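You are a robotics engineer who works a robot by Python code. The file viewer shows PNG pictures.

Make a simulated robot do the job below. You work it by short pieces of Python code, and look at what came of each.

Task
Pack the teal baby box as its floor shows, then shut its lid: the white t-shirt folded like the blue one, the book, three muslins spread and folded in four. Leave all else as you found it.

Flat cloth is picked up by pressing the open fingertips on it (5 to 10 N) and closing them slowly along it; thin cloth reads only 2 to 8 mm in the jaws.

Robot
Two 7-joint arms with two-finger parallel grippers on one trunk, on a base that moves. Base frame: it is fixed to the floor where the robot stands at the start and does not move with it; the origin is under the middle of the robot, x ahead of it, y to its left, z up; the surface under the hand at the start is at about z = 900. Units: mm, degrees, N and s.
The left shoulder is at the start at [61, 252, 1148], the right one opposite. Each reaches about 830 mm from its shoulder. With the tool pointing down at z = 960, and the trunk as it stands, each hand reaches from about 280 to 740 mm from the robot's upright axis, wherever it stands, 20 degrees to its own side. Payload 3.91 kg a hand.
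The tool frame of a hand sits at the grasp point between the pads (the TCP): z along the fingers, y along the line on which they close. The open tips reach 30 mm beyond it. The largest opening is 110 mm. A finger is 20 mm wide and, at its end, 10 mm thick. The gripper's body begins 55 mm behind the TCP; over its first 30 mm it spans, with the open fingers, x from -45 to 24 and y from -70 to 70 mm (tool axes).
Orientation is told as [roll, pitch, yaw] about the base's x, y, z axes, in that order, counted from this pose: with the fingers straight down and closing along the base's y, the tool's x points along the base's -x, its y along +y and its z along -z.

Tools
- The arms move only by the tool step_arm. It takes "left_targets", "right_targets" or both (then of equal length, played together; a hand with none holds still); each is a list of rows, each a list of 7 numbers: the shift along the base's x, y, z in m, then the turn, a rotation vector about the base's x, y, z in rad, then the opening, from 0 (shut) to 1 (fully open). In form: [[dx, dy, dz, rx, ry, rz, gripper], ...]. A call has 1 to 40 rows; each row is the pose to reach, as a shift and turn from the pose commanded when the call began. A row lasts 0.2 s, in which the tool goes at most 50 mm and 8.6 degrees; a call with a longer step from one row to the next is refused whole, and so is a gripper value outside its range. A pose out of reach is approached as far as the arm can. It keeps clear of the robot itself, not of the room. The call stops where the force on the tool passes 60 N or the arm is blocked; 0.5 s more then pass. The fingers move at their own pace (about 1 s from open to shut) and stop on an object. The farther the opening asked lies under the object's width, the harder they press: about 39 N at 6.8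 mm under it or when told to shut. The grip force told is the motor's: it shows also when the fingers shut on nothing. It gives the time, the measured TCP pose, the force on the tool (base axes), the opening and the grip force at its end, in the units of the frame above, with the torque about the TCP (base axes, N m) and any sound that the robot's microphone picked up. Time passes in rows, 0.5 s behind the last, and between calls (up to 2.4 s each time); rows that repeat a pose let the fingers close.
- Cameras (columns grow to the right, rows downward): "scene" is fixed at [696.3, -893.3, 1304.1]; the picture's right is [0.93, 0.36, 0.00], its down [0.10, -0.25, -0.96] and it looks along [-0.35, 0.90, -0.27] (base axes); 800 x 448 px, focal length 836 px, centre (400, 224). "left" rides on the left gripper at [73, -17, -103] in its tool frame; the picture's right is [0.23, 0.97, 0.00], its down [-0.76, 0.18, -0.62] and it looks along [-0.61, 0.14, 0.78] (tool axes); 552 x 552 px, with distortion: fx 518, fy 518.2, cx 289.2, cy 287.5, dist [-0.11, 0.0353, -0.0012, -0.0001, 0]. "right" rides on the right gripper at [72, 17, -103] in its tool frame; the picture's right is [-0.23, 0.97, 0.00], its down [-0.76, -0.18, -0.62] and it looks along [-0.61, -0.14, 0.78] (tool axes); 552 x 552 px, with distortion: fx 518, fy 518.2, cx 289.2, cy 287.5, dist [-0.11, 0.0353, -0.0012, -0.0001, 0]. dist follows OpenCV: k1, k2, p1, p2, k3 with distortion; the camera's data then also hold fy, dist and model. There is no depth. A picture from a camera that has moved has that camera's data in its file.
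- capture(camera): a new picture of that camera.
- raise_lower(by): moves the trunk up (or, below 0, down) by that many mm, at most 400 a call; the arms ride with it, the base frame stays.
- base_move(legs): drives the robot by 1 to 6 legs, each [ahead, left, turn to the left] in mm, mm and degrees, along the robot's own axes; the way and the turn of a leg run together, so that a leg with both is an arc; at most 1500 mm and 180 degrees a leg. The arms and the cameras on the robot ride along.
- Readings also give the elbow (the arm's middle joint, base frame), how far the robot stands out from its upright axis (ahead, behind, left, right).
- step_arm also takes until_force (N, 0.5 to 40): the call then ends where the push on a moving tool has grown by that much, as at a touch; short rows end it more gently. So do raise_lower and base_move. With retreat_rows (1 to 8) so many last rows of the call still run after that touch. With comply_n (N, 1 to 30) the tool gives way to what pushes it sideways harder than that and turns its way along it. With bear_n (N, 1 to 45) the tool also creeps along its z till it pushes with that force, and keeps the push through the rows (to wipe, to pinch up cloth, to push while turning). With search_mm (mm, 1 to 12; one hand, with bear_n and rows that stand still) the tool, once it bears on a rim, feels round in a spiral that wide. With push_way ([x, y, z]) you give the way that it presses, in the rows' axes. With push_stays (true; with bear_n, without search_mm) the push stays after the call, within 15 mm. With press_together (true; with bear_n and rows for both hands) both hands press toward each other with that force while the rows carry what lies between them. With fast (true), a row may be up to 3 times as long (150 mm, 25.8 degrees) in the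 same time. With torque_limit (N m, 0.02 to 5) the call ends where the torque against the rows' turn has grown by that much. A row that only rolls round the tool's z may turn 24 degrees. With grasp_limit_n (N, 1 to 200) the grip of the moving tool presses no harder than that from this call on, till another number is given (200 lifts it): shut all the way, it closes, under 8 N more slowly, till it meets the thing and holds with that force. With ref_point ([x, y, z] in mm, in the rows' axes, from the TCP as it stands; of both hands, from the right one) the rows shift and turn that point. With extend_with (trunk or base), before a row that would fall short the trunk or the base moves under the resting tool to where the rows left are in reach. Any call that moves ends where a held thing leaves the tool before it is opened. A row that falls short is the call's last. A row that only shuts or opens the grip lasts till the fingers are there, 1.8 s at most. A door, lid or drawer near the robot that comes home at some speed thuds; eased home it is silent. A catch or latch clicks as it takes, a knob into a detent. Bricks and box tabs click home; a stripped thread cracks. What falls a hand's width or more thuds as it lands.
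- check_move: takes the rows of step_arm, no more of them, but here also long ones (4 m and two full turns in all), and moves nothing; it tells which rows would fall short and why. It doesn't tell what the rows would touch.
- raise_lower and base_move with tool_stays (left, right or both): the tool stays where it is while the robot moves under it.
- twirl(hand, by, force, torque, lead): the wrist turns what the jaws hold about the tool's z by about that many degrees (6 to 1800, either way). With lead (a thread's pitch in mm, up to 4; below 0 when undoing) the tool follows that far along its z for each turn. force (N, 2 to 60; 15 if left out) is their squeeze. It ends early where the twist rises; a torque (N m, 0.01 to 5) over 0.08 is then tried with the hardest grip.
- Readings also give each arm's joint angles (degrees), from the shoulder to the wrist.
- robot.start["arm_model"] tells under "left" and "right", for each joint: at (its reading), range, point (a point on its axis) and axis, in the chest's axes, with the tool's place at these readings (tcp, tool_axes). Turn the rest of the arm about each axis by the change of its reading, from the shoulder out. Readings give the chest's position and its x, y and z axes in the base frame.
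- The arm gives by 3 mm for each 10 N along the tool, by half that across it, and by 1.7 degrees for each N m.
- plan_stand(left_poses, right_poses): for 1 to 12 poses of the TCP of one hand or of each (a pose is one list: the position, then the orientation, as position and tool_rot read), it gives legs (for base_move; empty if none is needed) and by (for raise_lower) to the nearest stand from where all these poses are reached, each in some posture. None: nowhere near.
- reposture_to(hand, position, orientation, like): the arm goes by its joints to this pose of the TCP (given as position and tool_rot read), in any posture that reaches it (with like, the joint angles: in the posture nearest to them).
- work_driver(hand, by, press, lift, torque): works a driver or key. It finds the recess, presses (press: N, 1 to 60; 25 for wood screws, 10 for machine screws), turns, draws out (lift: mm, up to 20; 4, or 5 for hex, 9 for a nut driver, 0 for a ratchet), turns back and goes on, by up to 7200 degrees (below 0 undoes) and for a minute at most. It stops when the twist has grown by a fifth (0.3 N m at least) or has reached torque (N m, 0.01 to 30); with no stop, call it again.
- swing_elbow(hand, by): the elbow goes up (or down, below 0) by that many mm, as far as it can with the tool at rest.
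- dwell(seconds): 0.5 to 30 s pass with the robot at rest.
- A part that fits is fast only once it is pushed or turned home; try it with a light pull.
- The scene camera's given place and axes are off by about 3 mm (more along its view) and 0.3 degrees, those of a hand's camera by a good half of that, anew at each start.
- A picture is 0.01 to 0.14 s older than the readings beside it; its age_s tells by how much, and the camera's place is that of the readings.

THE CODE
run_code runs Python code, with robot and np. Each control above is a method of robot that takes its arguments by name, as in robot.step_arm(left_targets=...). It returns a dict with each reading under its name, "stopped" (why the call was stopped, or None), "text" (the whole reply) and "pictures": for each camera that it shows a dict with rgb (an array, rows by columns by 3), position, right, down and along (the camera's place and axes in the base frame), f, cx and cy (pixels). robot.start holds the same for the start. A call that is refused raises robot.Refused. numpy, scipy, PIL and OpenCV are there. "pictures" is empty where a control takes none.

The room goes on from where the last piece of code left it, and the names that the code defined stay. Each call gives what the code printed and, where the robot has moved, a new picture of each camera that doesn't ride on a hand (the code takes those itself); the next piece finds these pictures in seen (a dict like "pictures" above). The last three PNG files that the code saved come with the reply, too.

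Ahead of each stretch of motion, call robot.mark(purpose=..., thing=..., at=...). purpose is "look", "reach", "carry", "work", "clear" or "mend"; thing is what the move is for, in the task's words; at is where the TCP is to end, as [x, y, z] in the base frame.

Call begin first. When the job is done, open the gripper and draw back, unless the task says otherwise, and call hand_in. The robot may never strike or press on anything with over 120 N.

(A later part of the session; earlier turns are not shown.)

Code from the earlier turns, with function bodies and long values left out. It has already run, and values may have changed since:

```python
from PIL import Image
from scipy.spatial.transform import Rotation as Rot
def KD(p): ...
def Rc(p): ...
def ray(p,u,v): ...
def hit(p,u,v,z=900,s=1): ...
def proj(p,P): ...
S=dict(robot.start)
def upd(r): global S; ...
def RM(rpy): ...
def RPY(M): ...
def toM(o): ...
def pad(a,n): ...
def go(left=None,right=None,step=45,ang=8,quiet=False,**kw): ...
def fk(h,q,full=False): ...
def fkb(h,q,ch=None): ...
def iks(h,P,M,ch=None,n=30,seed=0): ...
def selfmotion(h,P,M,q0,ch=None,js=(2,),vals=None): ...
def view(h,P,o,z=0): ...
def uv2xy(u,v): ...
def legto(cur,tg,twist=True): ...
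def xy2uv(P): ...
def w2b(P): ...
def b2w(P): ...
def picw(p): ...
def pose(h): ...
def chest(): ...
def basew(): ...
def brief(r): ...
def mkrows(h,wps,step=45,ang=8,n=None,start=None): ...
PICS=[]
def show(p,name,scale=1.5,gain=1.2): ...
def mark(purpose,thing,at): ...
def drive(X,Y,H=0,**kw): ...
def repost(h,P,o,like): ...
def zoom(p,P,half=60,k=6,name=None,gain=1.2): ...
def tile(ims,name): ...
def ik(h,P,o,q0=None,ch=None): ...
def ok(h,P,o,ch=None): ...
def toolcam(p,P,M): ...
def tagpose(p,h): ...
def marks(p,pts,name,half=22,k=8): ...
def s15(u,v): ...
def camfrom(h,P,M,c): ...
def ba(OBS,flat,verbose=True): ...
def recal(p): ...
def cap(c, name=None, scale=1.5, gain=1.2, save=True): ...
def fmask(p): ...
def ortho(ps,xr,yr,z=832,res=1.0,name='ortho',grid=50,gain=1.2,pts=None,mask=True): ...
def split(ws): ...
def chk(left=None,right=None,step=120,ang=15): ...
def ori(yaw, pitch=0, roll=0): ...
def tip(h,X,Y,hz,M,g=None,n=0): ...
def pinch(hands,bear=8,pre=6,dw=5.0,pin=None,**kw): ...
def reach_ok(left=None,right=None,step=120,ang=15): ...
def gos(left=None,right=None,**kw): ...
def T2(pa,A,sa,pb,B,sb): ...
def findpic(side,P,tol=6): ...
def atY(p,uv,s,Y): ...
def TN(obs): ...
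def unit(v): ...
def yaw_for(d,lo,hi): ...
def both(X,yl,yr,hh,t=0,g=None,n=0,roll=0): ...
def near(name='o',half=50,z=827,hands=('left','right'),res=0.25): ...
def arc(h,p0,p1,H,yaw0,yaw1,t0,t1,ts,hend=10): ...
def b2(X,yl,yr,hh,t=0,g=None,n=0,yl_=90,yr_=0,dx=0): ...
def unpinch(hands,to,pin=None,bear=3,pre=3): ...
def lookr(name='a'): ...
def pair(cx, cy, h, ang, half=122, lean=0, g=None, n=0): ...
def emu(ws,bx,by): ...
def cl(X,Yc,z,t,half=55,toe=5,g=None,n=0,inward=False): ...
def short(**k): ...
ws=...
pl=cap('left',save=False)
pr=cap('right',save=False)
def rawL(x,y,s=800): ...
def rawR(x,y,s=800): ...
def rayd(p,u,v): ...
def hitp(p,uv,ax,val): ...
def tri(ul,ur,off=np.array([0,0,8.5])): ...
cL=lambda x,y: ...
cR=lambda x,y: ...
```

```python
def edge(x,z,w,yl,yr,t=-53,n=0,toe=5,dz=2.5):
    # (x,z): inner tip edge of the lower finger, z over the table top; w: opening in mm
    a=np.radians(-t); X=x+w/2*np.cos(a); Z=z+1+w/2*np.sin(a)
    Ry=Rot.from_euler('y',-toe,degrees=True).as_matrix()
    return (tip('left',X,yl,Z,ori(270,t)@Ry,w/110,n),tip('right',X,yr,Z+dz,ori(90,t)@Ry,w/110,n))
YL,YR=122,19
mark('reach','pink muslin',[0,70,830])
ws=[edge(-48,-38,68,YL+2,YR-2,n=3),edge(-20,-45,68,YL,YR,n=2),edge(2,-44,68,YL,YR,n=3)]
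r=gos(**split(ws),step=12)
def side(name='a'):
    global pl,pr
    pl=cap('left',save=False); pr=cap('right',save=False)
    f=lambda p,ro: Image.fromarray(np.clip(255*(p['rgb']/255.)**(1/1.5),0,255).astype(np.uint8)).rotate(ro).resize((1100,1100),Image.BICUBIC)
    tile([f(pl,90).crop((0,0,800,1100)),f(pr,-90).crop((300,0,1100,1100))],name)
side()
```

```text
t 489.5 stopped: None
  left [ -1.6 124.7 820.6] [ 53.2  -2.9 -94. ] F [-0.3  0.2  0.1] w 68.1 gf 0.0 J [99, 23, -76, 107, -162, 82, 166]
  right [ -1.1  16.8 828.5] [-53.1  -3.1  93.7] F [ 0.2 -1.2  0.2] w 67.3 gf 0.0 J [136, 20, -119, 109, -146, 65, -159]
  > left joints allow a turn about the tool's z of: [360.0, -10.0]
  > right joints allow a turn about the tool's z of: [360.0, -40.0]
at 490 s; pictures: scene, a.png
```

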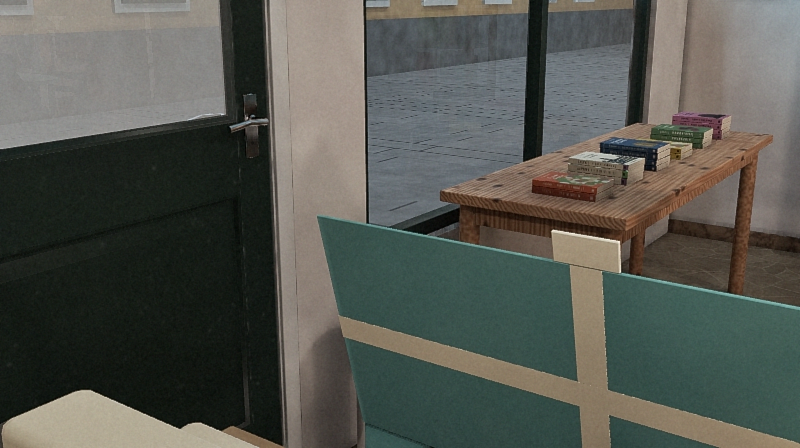

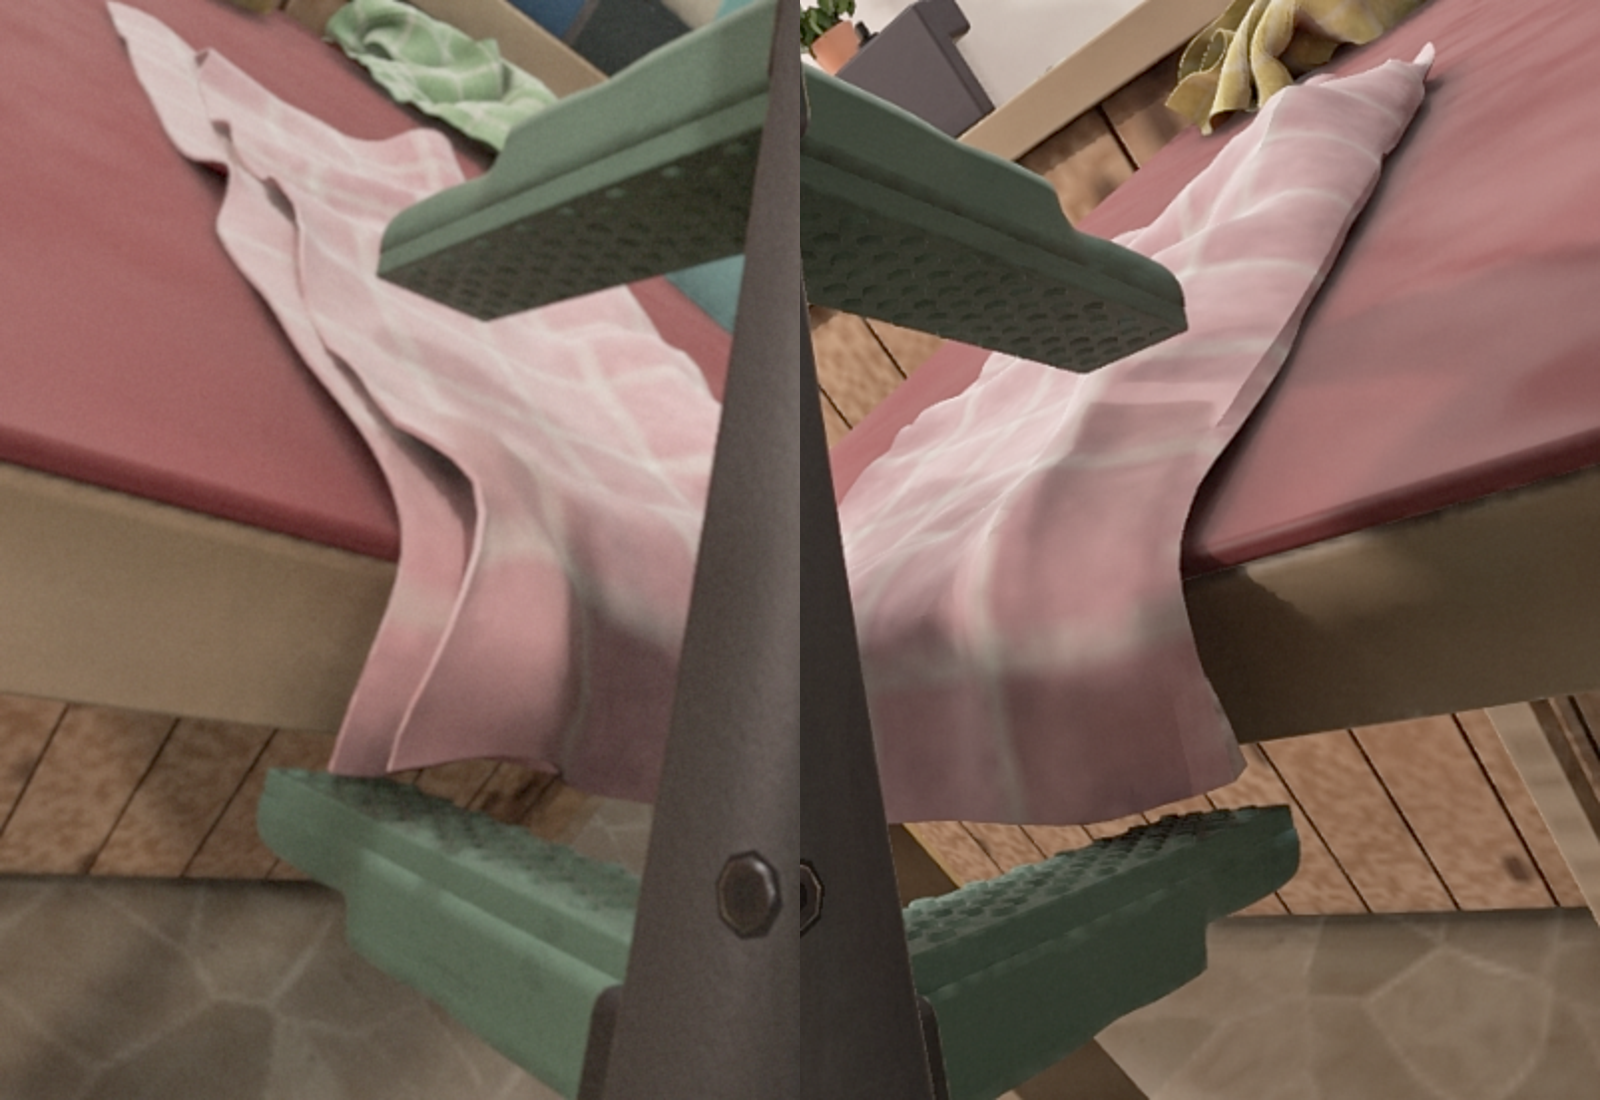

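```python
pl0,pr0=PICS[-4],PICS[-3]
print(T2(pl0,cL(218,402),1,pl,rawL(330,770,1100),1),T2(pl0,cL(260,361),1,pl,rawL(388,770,1100),1))
print(T2(pr0,cR(843,402),1,pr,rawR(745,768,1100),1),T2(pr0,cR(602,477),1,pr,rawR(522,822,1100),1))
for h,p,f,pts in (('left',pl,rawL,[(268,768)]),('right',pr,rawR,[(790,805)])):
    P,M=pose(h); w=S[h+'_width']/2; s=-1 if M[2,1]>0 else 1
    c=P+30*M[:,2]+s*w*M[:,1]+10*M[:,0]; print(h,'lower tip outer corner model',c.round(1),'seen',hitp(p,f(*pts[0],1100),1,c[1]))
print('slab bottom',hitp(pl,rawL(2,693,1100),0,-4),hitp(pl,rawL(335,731,1100),0,-4),hitp(pr,rawR(1098,695,1100),0,-4),hitp(pr,rawR(745,742,1100),0,-4))
print('mat top',hitp(pl,rawL(2,428,1100),0,-4),hitp(pl,rawL(395,535,1100),0,-4),hitp(pr,rawR(1098,430,1100),0,-4),hitp(pr,rawR(700,545,1100),0,-4))
```

```text
Traceback (most recent call last):
  File "code162", line 2, in <module>
    print(T2(pl0,cL(218,402),1,pl,rawL(330,770,1100),1),T2(pl0,cL(260,361),1,pl,rawL(388,770,1100),1))
          ~~^^^^^^^^^^^^^^^^^^^^^^^^^^^^^^^^^^^^^^^^^^^
  File "code50", line 3, in T2
    X,e=tri([(pa,(A[0]+.5)/sa-.5,(A[1]+.5)/sa-.5),(pb,(B[0]+.5)/sb-.5,(B[1]+.5)/sb-.5)]); return X.round(1),e
        ~~~^^^^^^^^^^^^^^^^^^^^^^^^^^^^^^^^^^^^^^^^^^^^^^^^^^^^^^^^^^^^^^^^^^^^^^^^^^^^^
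TypeError: tri() missing 1 required positional argument: 'ur'
at 490 s; pictures: none, as the robot has not moved
```

```python
triLR=tri
def tri(obs):
    A=np.zeros((3,3)); b=np.zeros(3); rs=[]
    for p,u,v in obs:
        o_,d=ray(p,u,v); d=d/np.linalg.norm(d); Q=np.eye(3)-np.outer(d,d); A+=Q; b+=Q@o_; rs.append((o_,Q))
    X=np.linalg.solve(A,b); return X,[round(float(np.linalg.norm(Q@(X-o_))),1) for o_,Q in rs]
print(T2(pl0,cL(218,402),1,pl,rawL(330,770,1100),1),T2(pl0,cL(260,361),1,pl,rawL(388,770,1100),1))
print(T2(pr0,cR(843,402),1,pr,rawR(745,768,1100),1),T2(pr0,cR(602,477),1,pr,rawR(522,822,1100),1))
for h,p,f,pts in (('left',pl,rawL,[(268,768)]),('right',pr,rawR,[(790,805)])):
    P,M=pose(h); w=S[h+'_width']/2; s=-1 if M[2,1]>0 else 1
    c=P+30*M[:,2]+s*w*M[:,1]+10*M[:,0]; print(h,'lower tip outer corner model',c.round(1),'seen',hitp(p,f(*pts[0],1100),1,c[1]))
print('slab bottom',hitp(pl,rawL(2,693,1100),0,-4),hitp(pl,rawL(335,731,1100),0,-4),hitp(pr,rawR(1098,695,1100),0,-4),hitp(pr,rawR(745,742,1100),0,-4))
print('mat top',hitp(pl,rawL(2,428,1100),0,-4),hitp(pl,rawL(395,535,1100),0,-4),hitp(pr,rawR(1098,430,1100),0,-4),hitp(pr,rawR(700,545,1100),0,-4))
```

```text
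(array([ -8.1, 129.9, 789.1]), [0.4, 0.4]) (array([-21.2, 135.6, 803.9]), [0.7, 0.7])
(array([ -9.2,   5.1, 800.4]), [0.0, 0.0]) (array([-19.8,  32.7, 805.3]), [0.1, 0.1])
left lower tip outer corner model [  2.6 132.1 774.9] seen [-6.000e-01  1.321e+02  7.804e+02]
right lower tip outer corner model [  3.2   9.5 783.1] seen [ -0.8   9.5 785.2]
slab bottom [ -4.  169.4 791.8] [ -4.  129.5 791.5] [ -4.  -34.9 798.9] [ -4.    7.1 800. ]
mat top [ -4.  179.8 821.4] [ -4.  138.9 821.1] [ -4.  -44.8 827.9] [ -4.   -3.3 828.5]
at 490 s; pictures: none, as the robot has not moved
```

```python
def sweep(th,rl,rr,w,yl,yr,d=16,n=2):
    out=[]
    for k,r_ in enumerate((rl,rr)):
        a=np.radians(th); x=-r_*np.sin(a)+0.8*d-0.5; z=-r_*np.cos(a)-0.6*d-3.3
        out.append(edge(x,z,w,yl,yr,n=n,dz=4.4)[k])
    return tuple(out)
mark('work','pink muslin',[-30,70,850])
ws=[edge(6.5,-46,68,YL-1,YR,n=1,dz=4.4)]+[sweep(th,a,b,w,YL-1,YR,n=n) for th,a,b,w,n in zip((11,25,40,55,70,85,100,115),(29.5,28.5,28,28,27.5,27.5,27,27),(27.5,26,25.5,25,25,25,25,25),(68,68,64,58,50,42,34,28),(2,2,1,1,1,1,1,1))]
r=gos(**split(ws),step=12)
side()
```

```text
t 492.3 stopped: None
  left [-27.4 123.8 846.5] [ 52.9  -3.2 -94. ] F [0.1 0.5 0.1] w 28.1 gf 0.1 J [100, 24, -75, 114, -159, 88, 167]
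  right [-26.8  16.3 856.2] [-53.4  -2.8  94.3] F [ 0.5 -1.2 -0.1] w 29.6 gf 0.0 J [140, 22, -118, 115, -143, 69, -158]
  > left joints allow a turn about the tool's z of: [360.0, -10.0]
  > right joints allow a turn about the tool's z of: [360.0, -40.0]
at 492 s; pictures: scene, a.png
```

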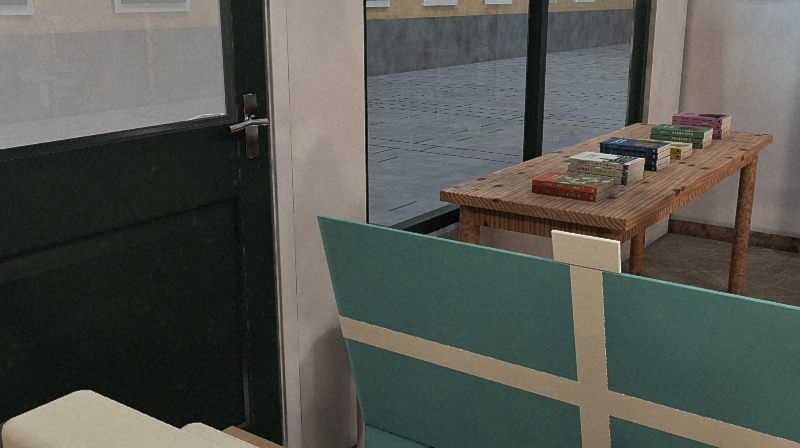

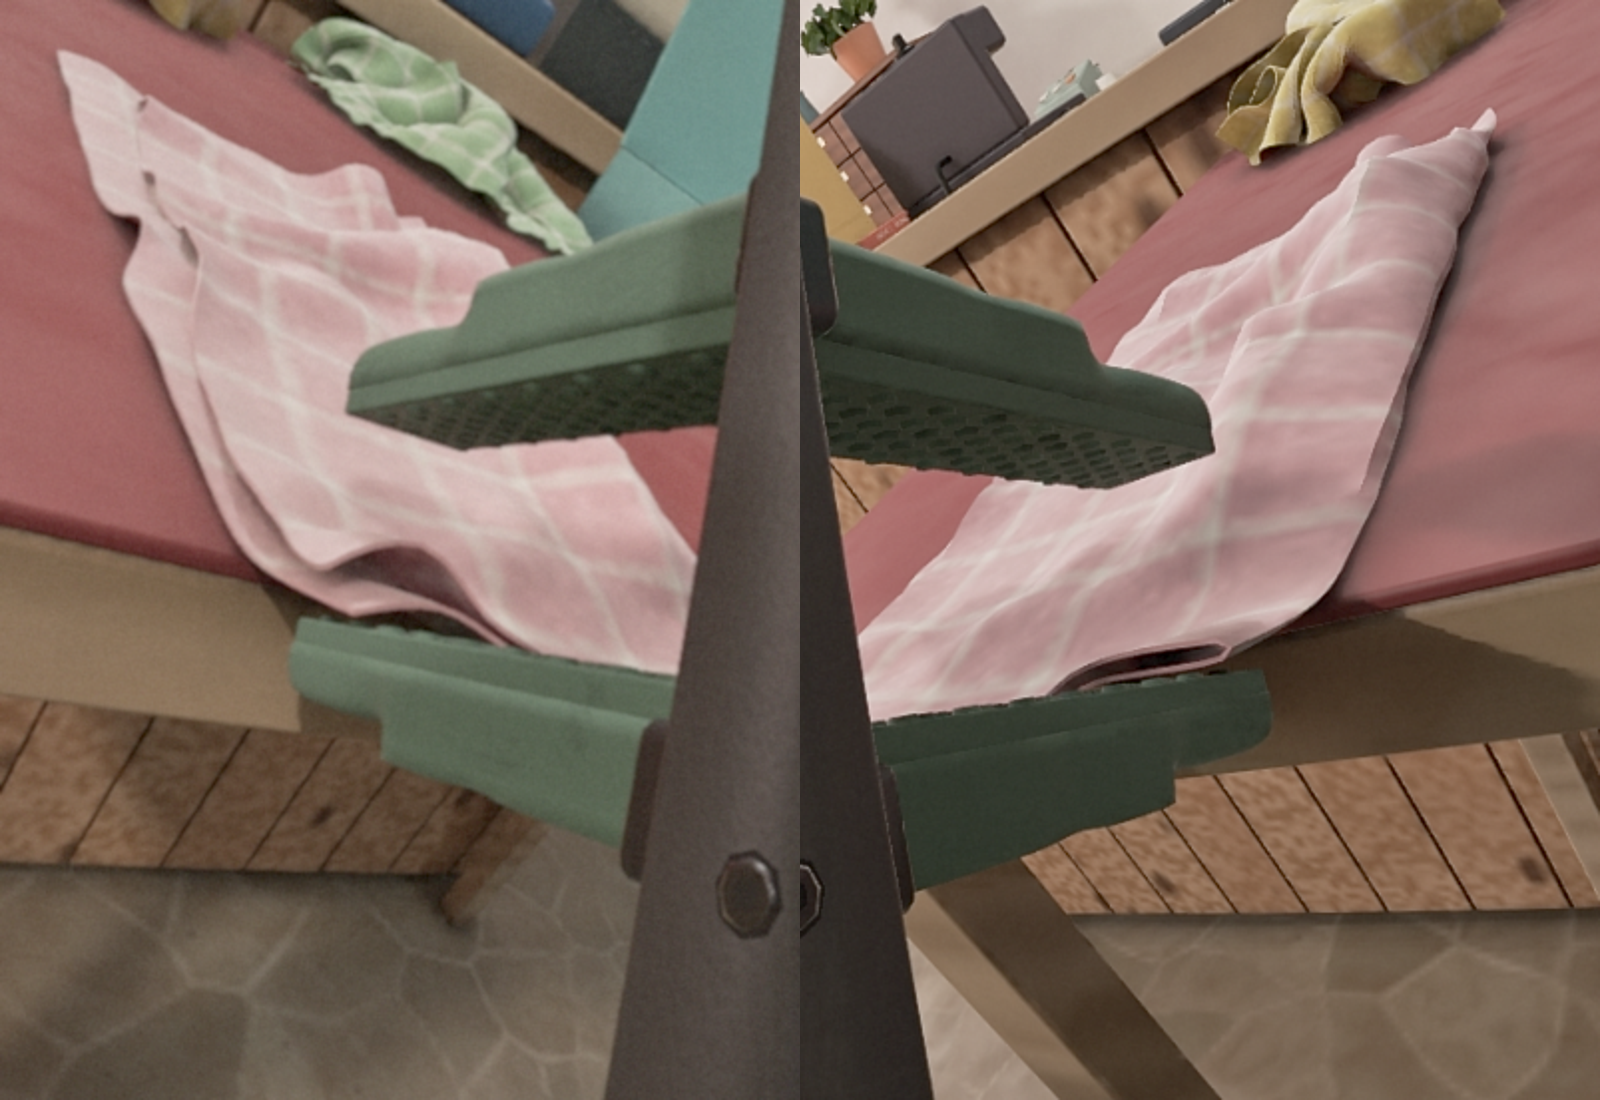

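```python
ws=[edge(-10.5,-1,20,YL-1,YR,n=1,dz=4.4),edge(-9.5,-0.5,13,YL-1,YR,n=1,dz=4.4),edge(-9,0,0,YL-1,YR,n=2,dz=4.4),edge(-9,0,0,YL-1,YR,n=3,dz=4.4)]
r=gos(**split(ws),grasp_limit_n=28)
side()
```

```text
t 494.2 stopped: None
  left [-32.7 123.3 838.5] [ 53.7  -3.1 -94.1] F [0.9 0.5 3.1] w 2.2 gf 23.5 J [99, 24, -76, 114, -162, 88, 168]
  right [-32.4  16.5 847.5] [-52.8  -3.   93.9] F [ 0.3 -0.8 -0.1] w 2.2 gf 24.0 J [139, 22, -118, 116, -144, 69, -157]
  > left_mean force: [0.03, -0.98, 3.21]
  > right_mean force: [-1.03, 0.09, -0.1]
  > left joints allow a turn about the tool's z of: [360.0, -10.0]
  > right joints allow a turn about the tool's z of: [360.0, -40.0]
at 494 s; pictures: scene, a.png
```

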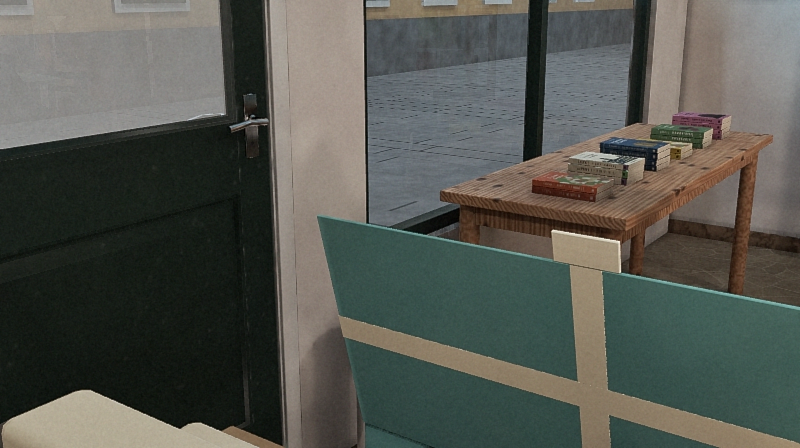

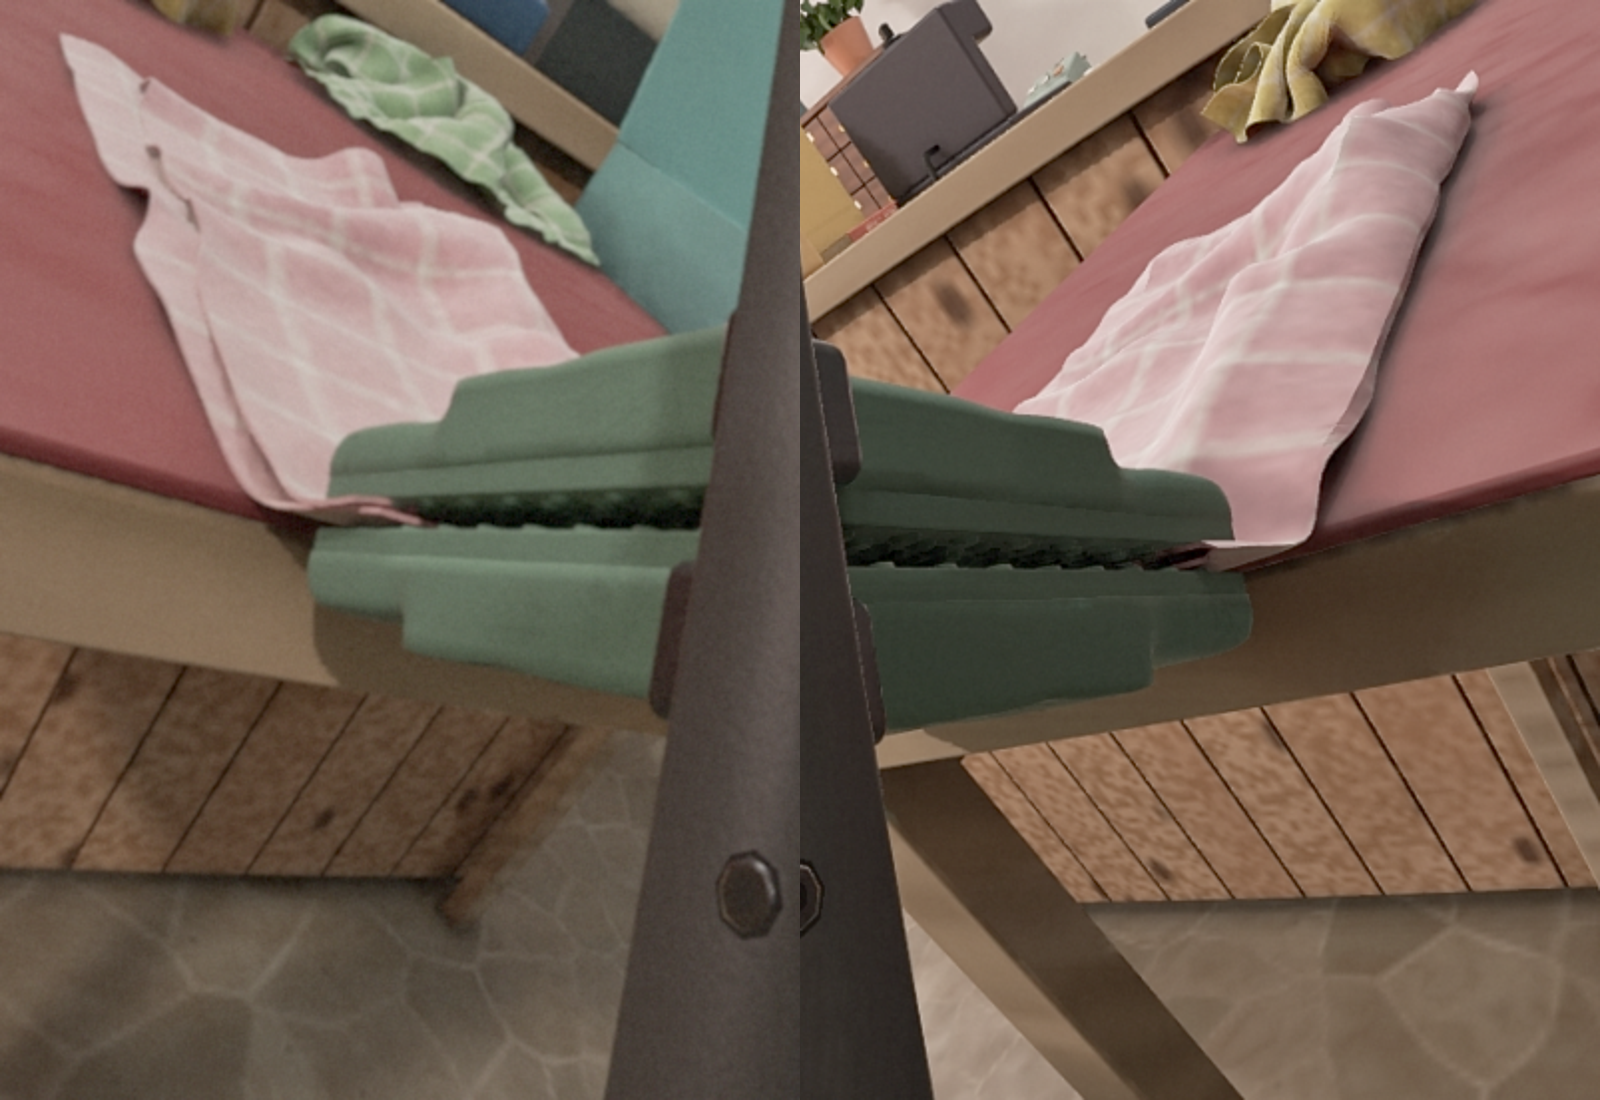

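```python
HF=4  # box floor over the table top
def cb(X,hf,t,Yc=-499,half=51,g=0,n=0): return cl(X,Yc,hf+HF,t,half=half,toe=5,g=g,n=n)
lift=[cl(-5,70,40,-50,half=51,g=0),cl(0,70,200,-40,half=51,g=0),cl(-60,70,345,-30,half=51,g=0)]
print(short(**split(lift)))
for bx in (-235,-260,-290):
    path=[cb(283,340,-30),cb(283,262,-28),cb(415,142,-25),cb(297,22,-18),cb(290,110,-15)]
    print(bx,short(**split(lift+emu(path,bx,-499))))
```

```text
right: row 3, 4, 5 (row 3: joint 1, 7 at its end; short by 66.0 mm and 4.0 degrees
-235 right: row 3, 4, 5, 6, 7, 8, 9, 10, 11, 12 (row 3: joint 1, 7 at its end; short by 66.0 mm and 4.0 degrees
-260 right: row 3, 4, 5, 6, 7, 8, 9, 10, 11, 12 (row 3: joint 1, 7 at its end; short by 66.0 mm and 4.0 degrees
-290 right: row 3, 4, 5, 6, 7, 8, 9, 10, 11, 12 (row 3: joint 1, 7 at its end; short by 66.0 mm and 4.0 degrees
at 494 s; pictures: scene
```

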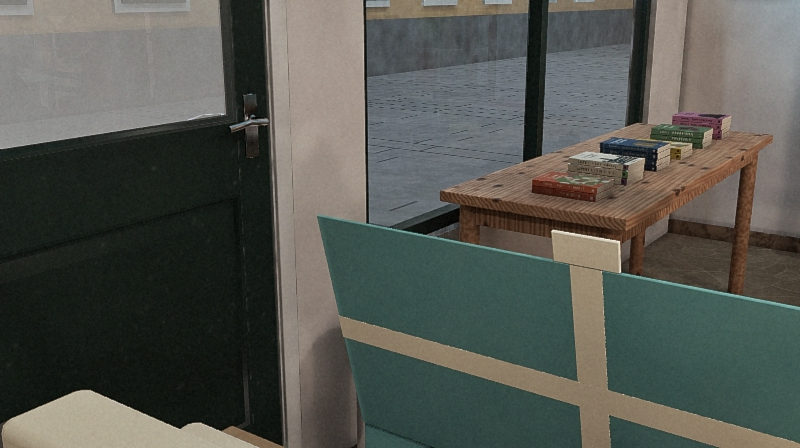

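```python
def emu3(ws,bx,by,dz=0):
    b=basew(); d=np.array([b[0]-bx,b[1]-by,-dz])
    return [tuple((w[0]+d,)+tuple(w[1:]) for w in p) for p in ws]
def cl(X,Yc,z,t,half=55,toe=5,g=None,n=0,tw=0,dz=0):
    Ry=Rot.from_euler('y',-toe,degrees=True).as_matrix()
    return (tip('left',X,Yc+half,z,ori(270,t)@Ry,g,n),tip('right',X,Yc-half,z+dz,ori(90-tw,t)@Ry,g,n))
def cb(X,hf,t,Yc=-499,half=51,g=0,n=0,tw=0): return cl(X,Yc,hf+HF,t,half=half,toe=5,g=g,n=n,tw=tw)
for tw in (0,10,20):
  lift=[cl(-5,70,40,-50,half=51,g=0),cl(-20,70,130,-45,half=51,g=0,tw=tw),cl(-80,70,225,-40,half=51,g=0,tw=tw)]
  print(tw,'lift',short(**split(lift)))
  for bx in (-235,-270):
    path=[cb(283,340,-40,tw=tw),cb(283,262,-38,tw=tw),cb(415,142,-35,tw=tw),cb(297,22,-18,tw=tw),cb(290,110,-18,tw=tw)]
    print(tw,bx,short(**split(lift+emu3(path,bx,-499,120))))
```

```text
0 lift right: row 3 (row 3: joint 1, 7 at its end; short by 84.0 mm and 4.0 degrees
0 -235 right: row 3, 4, 5, 7, 8, 10 (row 3: joint 1, 7 at its end; short by 84.0 mm and 4.0 degrees
0 -270 right: row 3, 4, 5, 6, 7, 8, 9, 10 (row 3: joint 1, 7 at its end; short by 84.0 mm and 4.0 degrees
10 lift OK
10 -235 OK
10 -270 right: row 4, 7, 8, 10 (row 4: joint 1, 7 at its end; short by 18.0 mm and 0.0 degrees
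20 lift OK
20 -235 OK
20 -270 OK
at 494 s; pictures: scene
```

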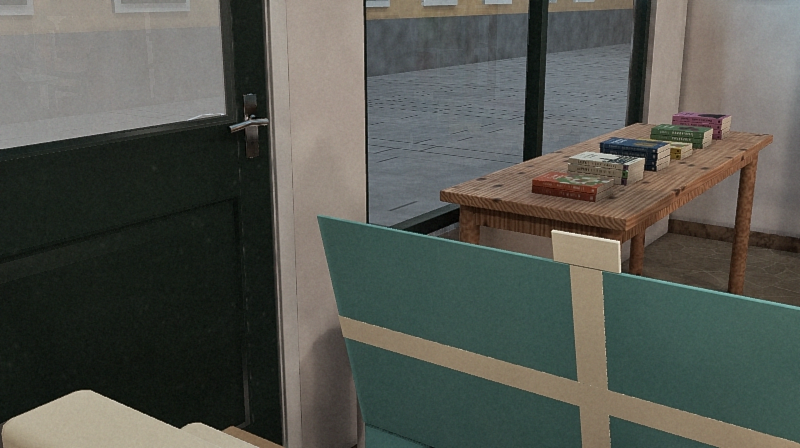

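```python
TW=12
mark('carry','pink muslin',[283,-499,1195])
lift=[cl(-6,70,40,-50,half=51,g=0,dz=3),cl(0,70,130,-45,half=51.5,g=0,tw=TW,dz=2),cl(-20,70,200,-41,half=51.5,g=0,tw=TW,dz=2),cl(-70,70,228,-40,half=51.5,g=0,tw=TW,dz=2)]
r=gos(**split(lift),step=25,quiet=True)
r=upd(robot.raise_lower(by=120)); brief(r)
side()
```

```text
12 right hand would fall short: row 9 (row 9: joint 1, 7 at its end (1 is at the shoulder); short by 3.0 mm and 0.0 degrees; another posture of the arm reaches the last pose; with extend_with the robot looks for a place from which the rows are in reach)
Traceback (most recent call last):
  File "code168", line 4, in <module>
    r=gos(**split(lift),step=25,quiet=True)
  File "code47", line 12, in gos
    if not reach_ok(left,right,kw.get('step',45),kw.get('ang',8)): raise RuntimeError('out of reach, not moved')
                                                                   ^^^^^^^^^^^^^^^^^^^^^^^^^^^^^^^^^^^^^^^^^^^^^
RuntimeError: out of reach, not moved
at 494 s; pictures: scene
```

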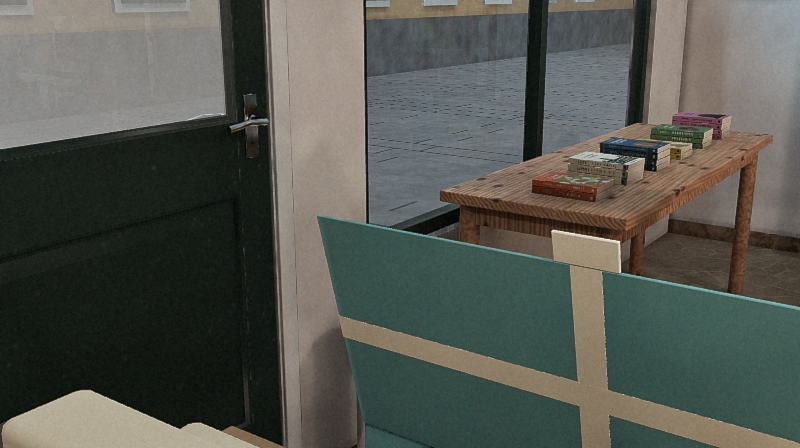

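```python
TW=15
lift=[cl(-6,70,40,-50,half=51,g=0,dz=3,tw=4),cl(-15,70,130,-46,half=51.5,g=0,tw=TW,dz=2),cl(-45,70,200,-43,half=51.5,g=0,tw=TW,dz=2),cl(-85,70,228,-42,half=51.5,g=0,tw=TW,dz=2)]
r=gos(**split(lift),step=25,quiet=True)
r=upd(robot.raise_lower(by=120)); brief(r)
side()
```

```text
t 499.3 stopped: None
  left [-105.1  124.2 1185.6] [ 41.6  -3.8 -93.4] F [ 0.1 -0.4 -0.1] w 2.2 gf 23.4 J [115, 16, -54, 111, -123, 114, 163]
  right [-104.7   15.8 1194.9] [-41.7 -13.6  82.2] F [ 0.1 -0.2 -0.1] w 2.2 gf 23.9 J [138, 26, -79, 113, -106, 93, -171]
at 500 s; pictures: scene, a.png
```

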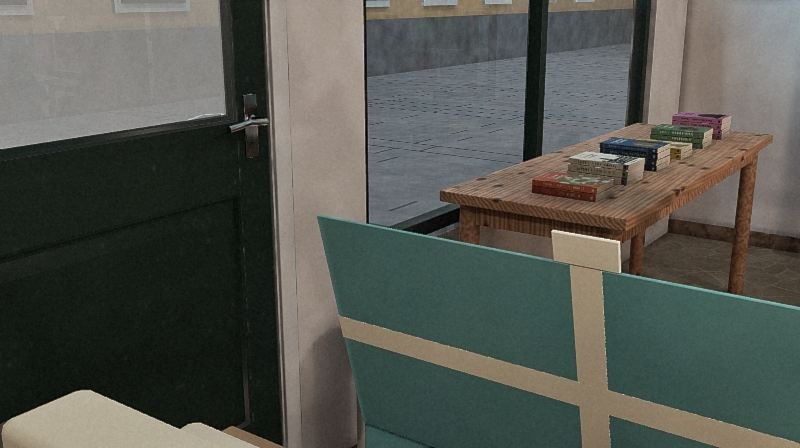

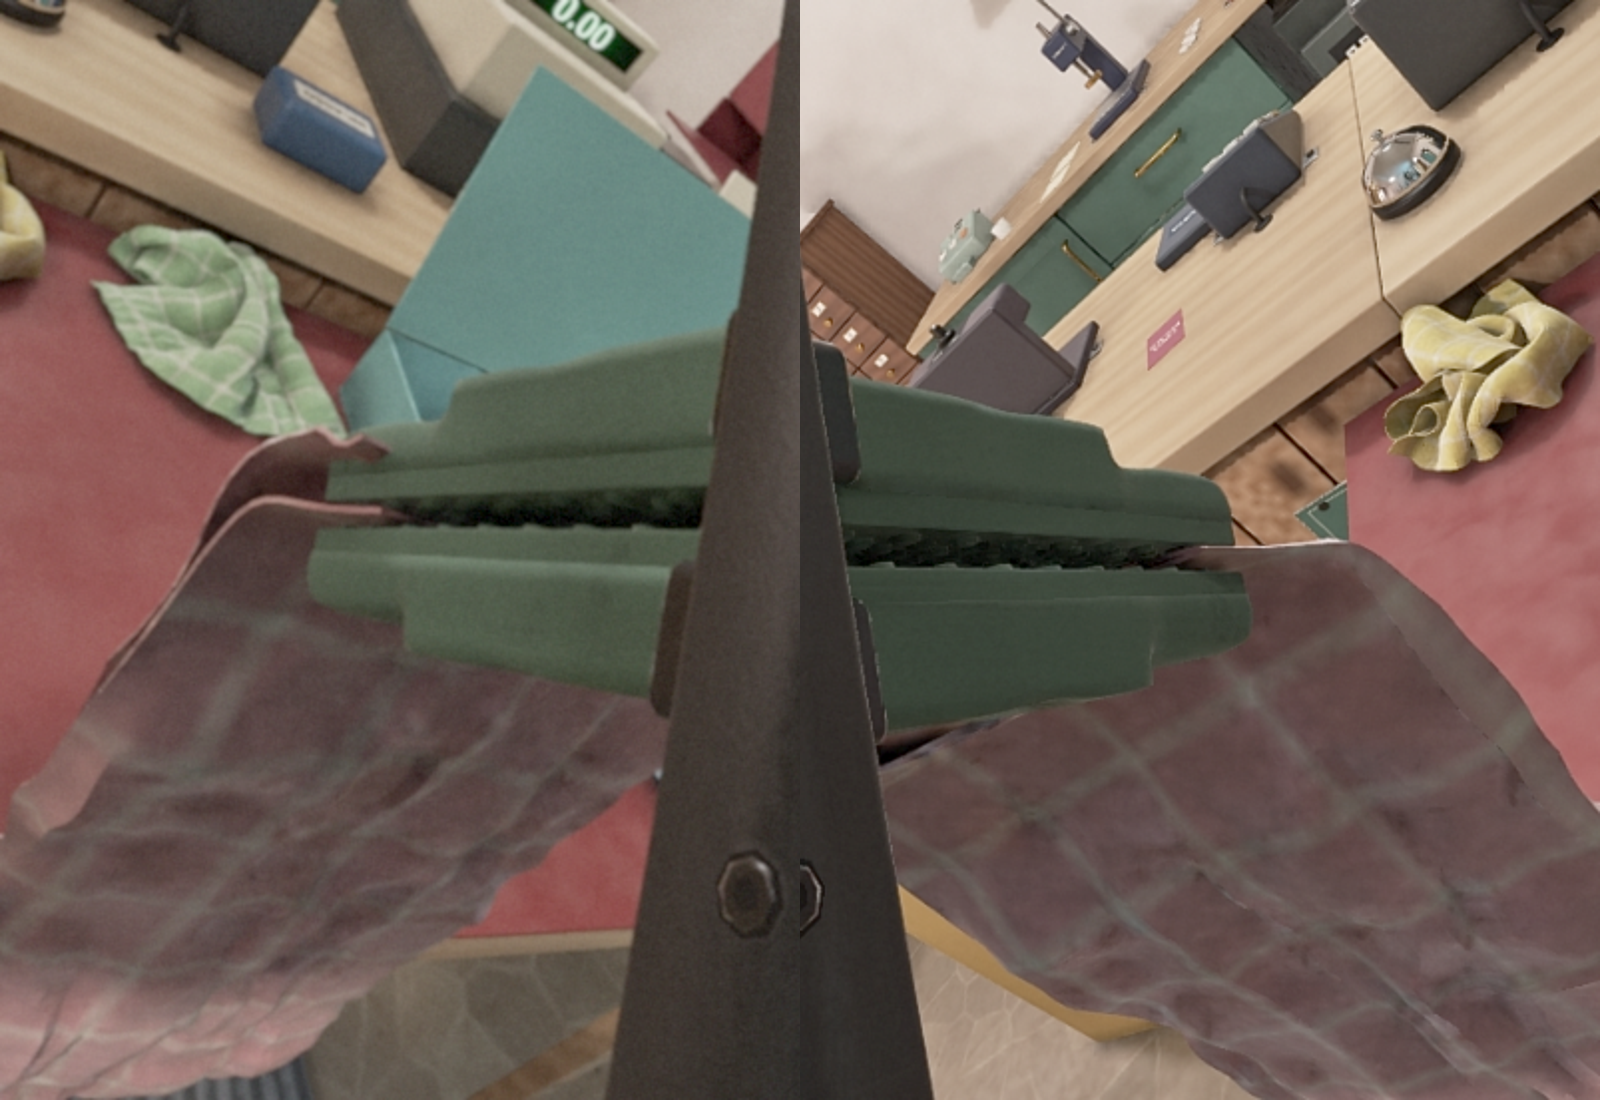

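```python
PG0,PY0=pl,pr
def drive2(pts,**kw):
    b=basew(); legs=[]
    for q in pts: legs.append(legto(b,list(q)+[0]*(3-len(q)))); b=list(q)+[0]*(3-len(q))
    r=upd(robot.base_move(legs=legs,**kw)); print('base',np.round(basew(),1),r['stands out'],r['stopped']); return r
r=drive2([(-380,-80),(-245,-497)]); brief(r)
side()
print(short(**split([cb(283,330,-41,tw=TW),cb(283,262,-38,tw=TW),cb(415,142,-35,tw=TW),cb(297,22,-18,tw=TW),cb(290,110,-18,tw=TW)])))
```

```text
base [-2.487e+02 -4.947e+02  1.000e-01] [530.0, 290.0, 390.0, 440.0] None
t 506.0 stopped: None
  left [ 255.8 -447.4 1186.6] [ 41.5  -3.4 -93.5] F [ 0.2 -0.5 -0.1] w 2.2 gf 23.9 J [115, 15, -54, 111, -123, 115, 163]
  right [ 255.3 -555.7 1196.1] [-41.8 -13.7  82.1] F [ 0.1 -0.8 -0.4] w 2.2 gf 24.0 J [138, 26, -79, 113, -106, 93, -171]
OK
at 507 s; pictures: scene, a.png
```

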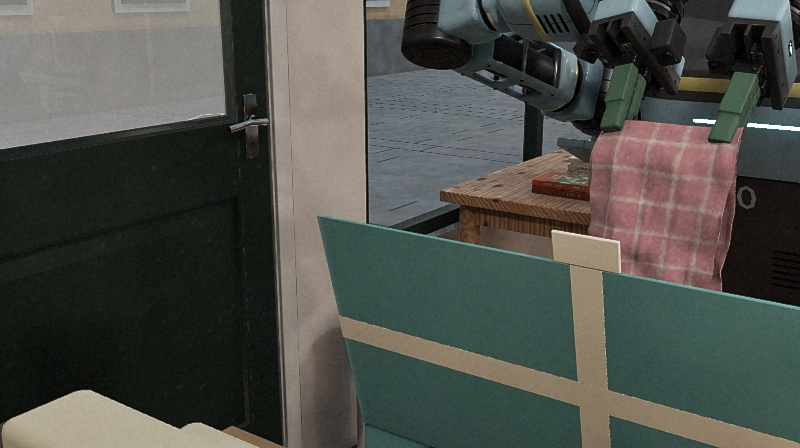

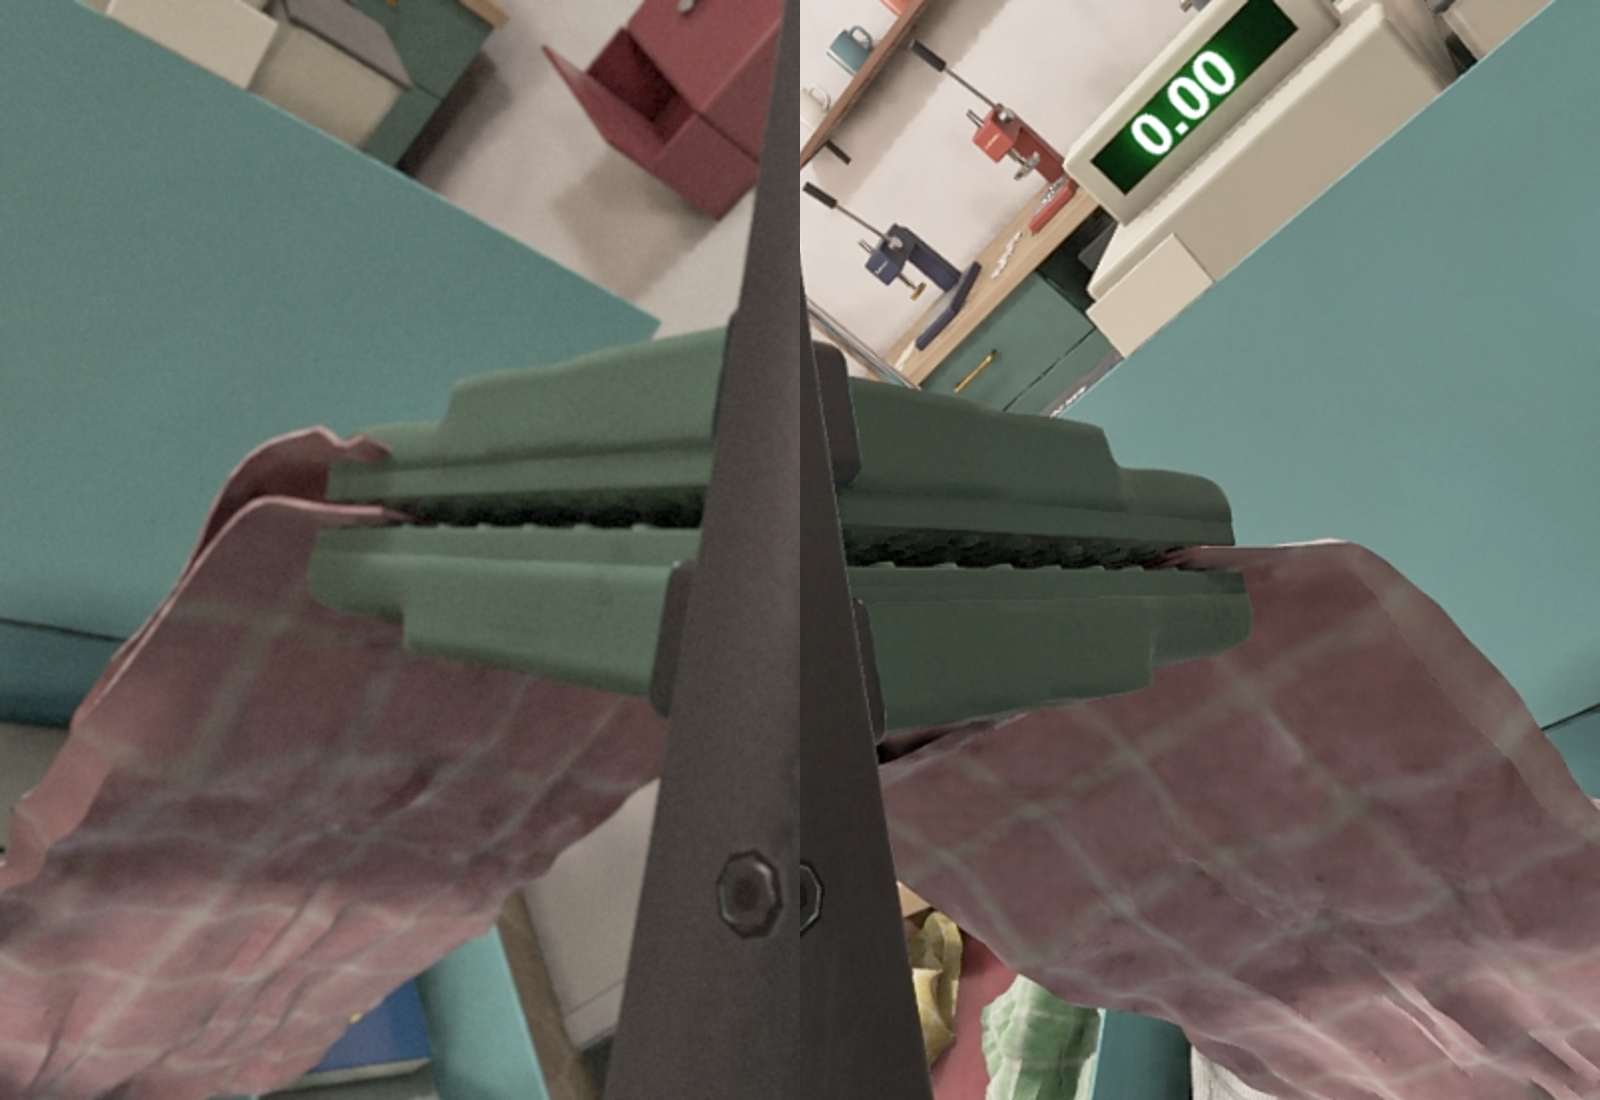

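```python
mark('work','pink muslin',[385,-499,1000])
ws=[cb(X,hf,t,half=51.5,tw=TW) for X,hf,t in [(273,300,-40),(275,268,-38),(288,253,-37),(315,230,-36),(365,180,-34),(403,143,-32)]]
r=gos(**split(ws),step=16)
pl=cap('left',save=False); pr=cap('right',save=False)
tile([Image.fromarray(pl['rgb']).rotate(90).resize((800,800)),Image.fromarray(pr['rgb']).rotate(-90).resize((800,800))],'a')
tile([ortho([pl],(220,500),(-620,-370),z=831,res=0.45,name=None,grid=25,mask=False,gain=1.5),ortho([pr],(220,500),(-620,-370),z=831,res=0.45,name=None,grid=25,mask=False,gain=1.5)],'o')
```

```text
19 right hand would fall short: row 19 (row 19: joint 7 at its end (1 is at the shoulder); short by 13.0 mm and 1.0 degrees; another posture of the arm reaches the last pose; with extend_with the robot looks for a place from which the rows are in reach)
Traceback (most recent call last):
  File "code171", line 3, in <module>
    r=gos(**split(ws),step=16)
  File "code47", line 12, in gos
    if not reach_ok(left,right,kw.get('step',45),kw.get('ang',8)): raise RuntimeError('out of reach, not moved')
                                                                   ^^^^^^^^^^^^^^^^^^^^^^^^^^^^^^^^^^^^^^^^^^^^^
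RuntimeError: out of reach, not moved
at 507 s; pictures: scene
```

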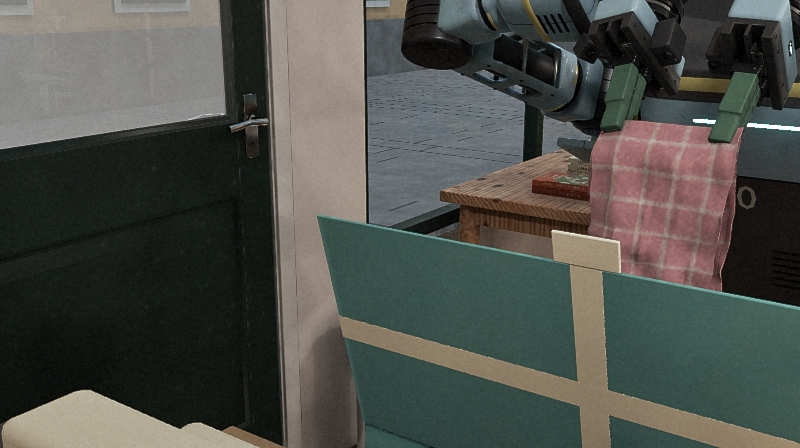

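```python
ws=[cb(X,hf,t,half=51.5,tw=tw) for X,hf,t,tw in [(273,300,-41,15),(275,268,-40,15),(288,253,-39,15),(315,230,-38,16),(365,180,-38,17),(403,143,-38,18)]]
r=gos(**split(ws),step=16)
pl=cap('left',save=False); pr=cap('right',save=False)
tile([Image.fromarray(pl['rgb']).rotate(90).resize((800,800)),Image.fromarray(pr['rgb']).rotate(-90).resize((800,800))],'a')
tile([ortho([pl],(220,500),(-620,-370),z=831,res=0.45,name=None,grid=25,mask=False,gain=1.5),ortho([pr],(220,500),(-620,-370),z=831,res=0.45,name=None,grid=25,mask=False,gain=1.5)],'o')
```

```text
t 511.1 stopped: None
  left [ 385.2 -443.6  988.2] [ 38.2  -4.1 -93.1] F [ 0.2  0.5 -0.3] w 2.2 gf 23.8 J [101, 19, -71, 91, -136, 83, 154]
  right [ 383.8 -551.8  993.8] [-37.5 -15.   79.1] F [ 0.3 -1.  -0.4] w 2.2 gf 24.0 J [123, 22, -100, 94, -122, 66, -172]
  > left joints allow a turn about the tool's z of: [350.0, -40.0]
  > right joints allow a turn about the tool's z of: [360.0, 0.0]
at 511 s; pictures: scene, a.png, o.png
```

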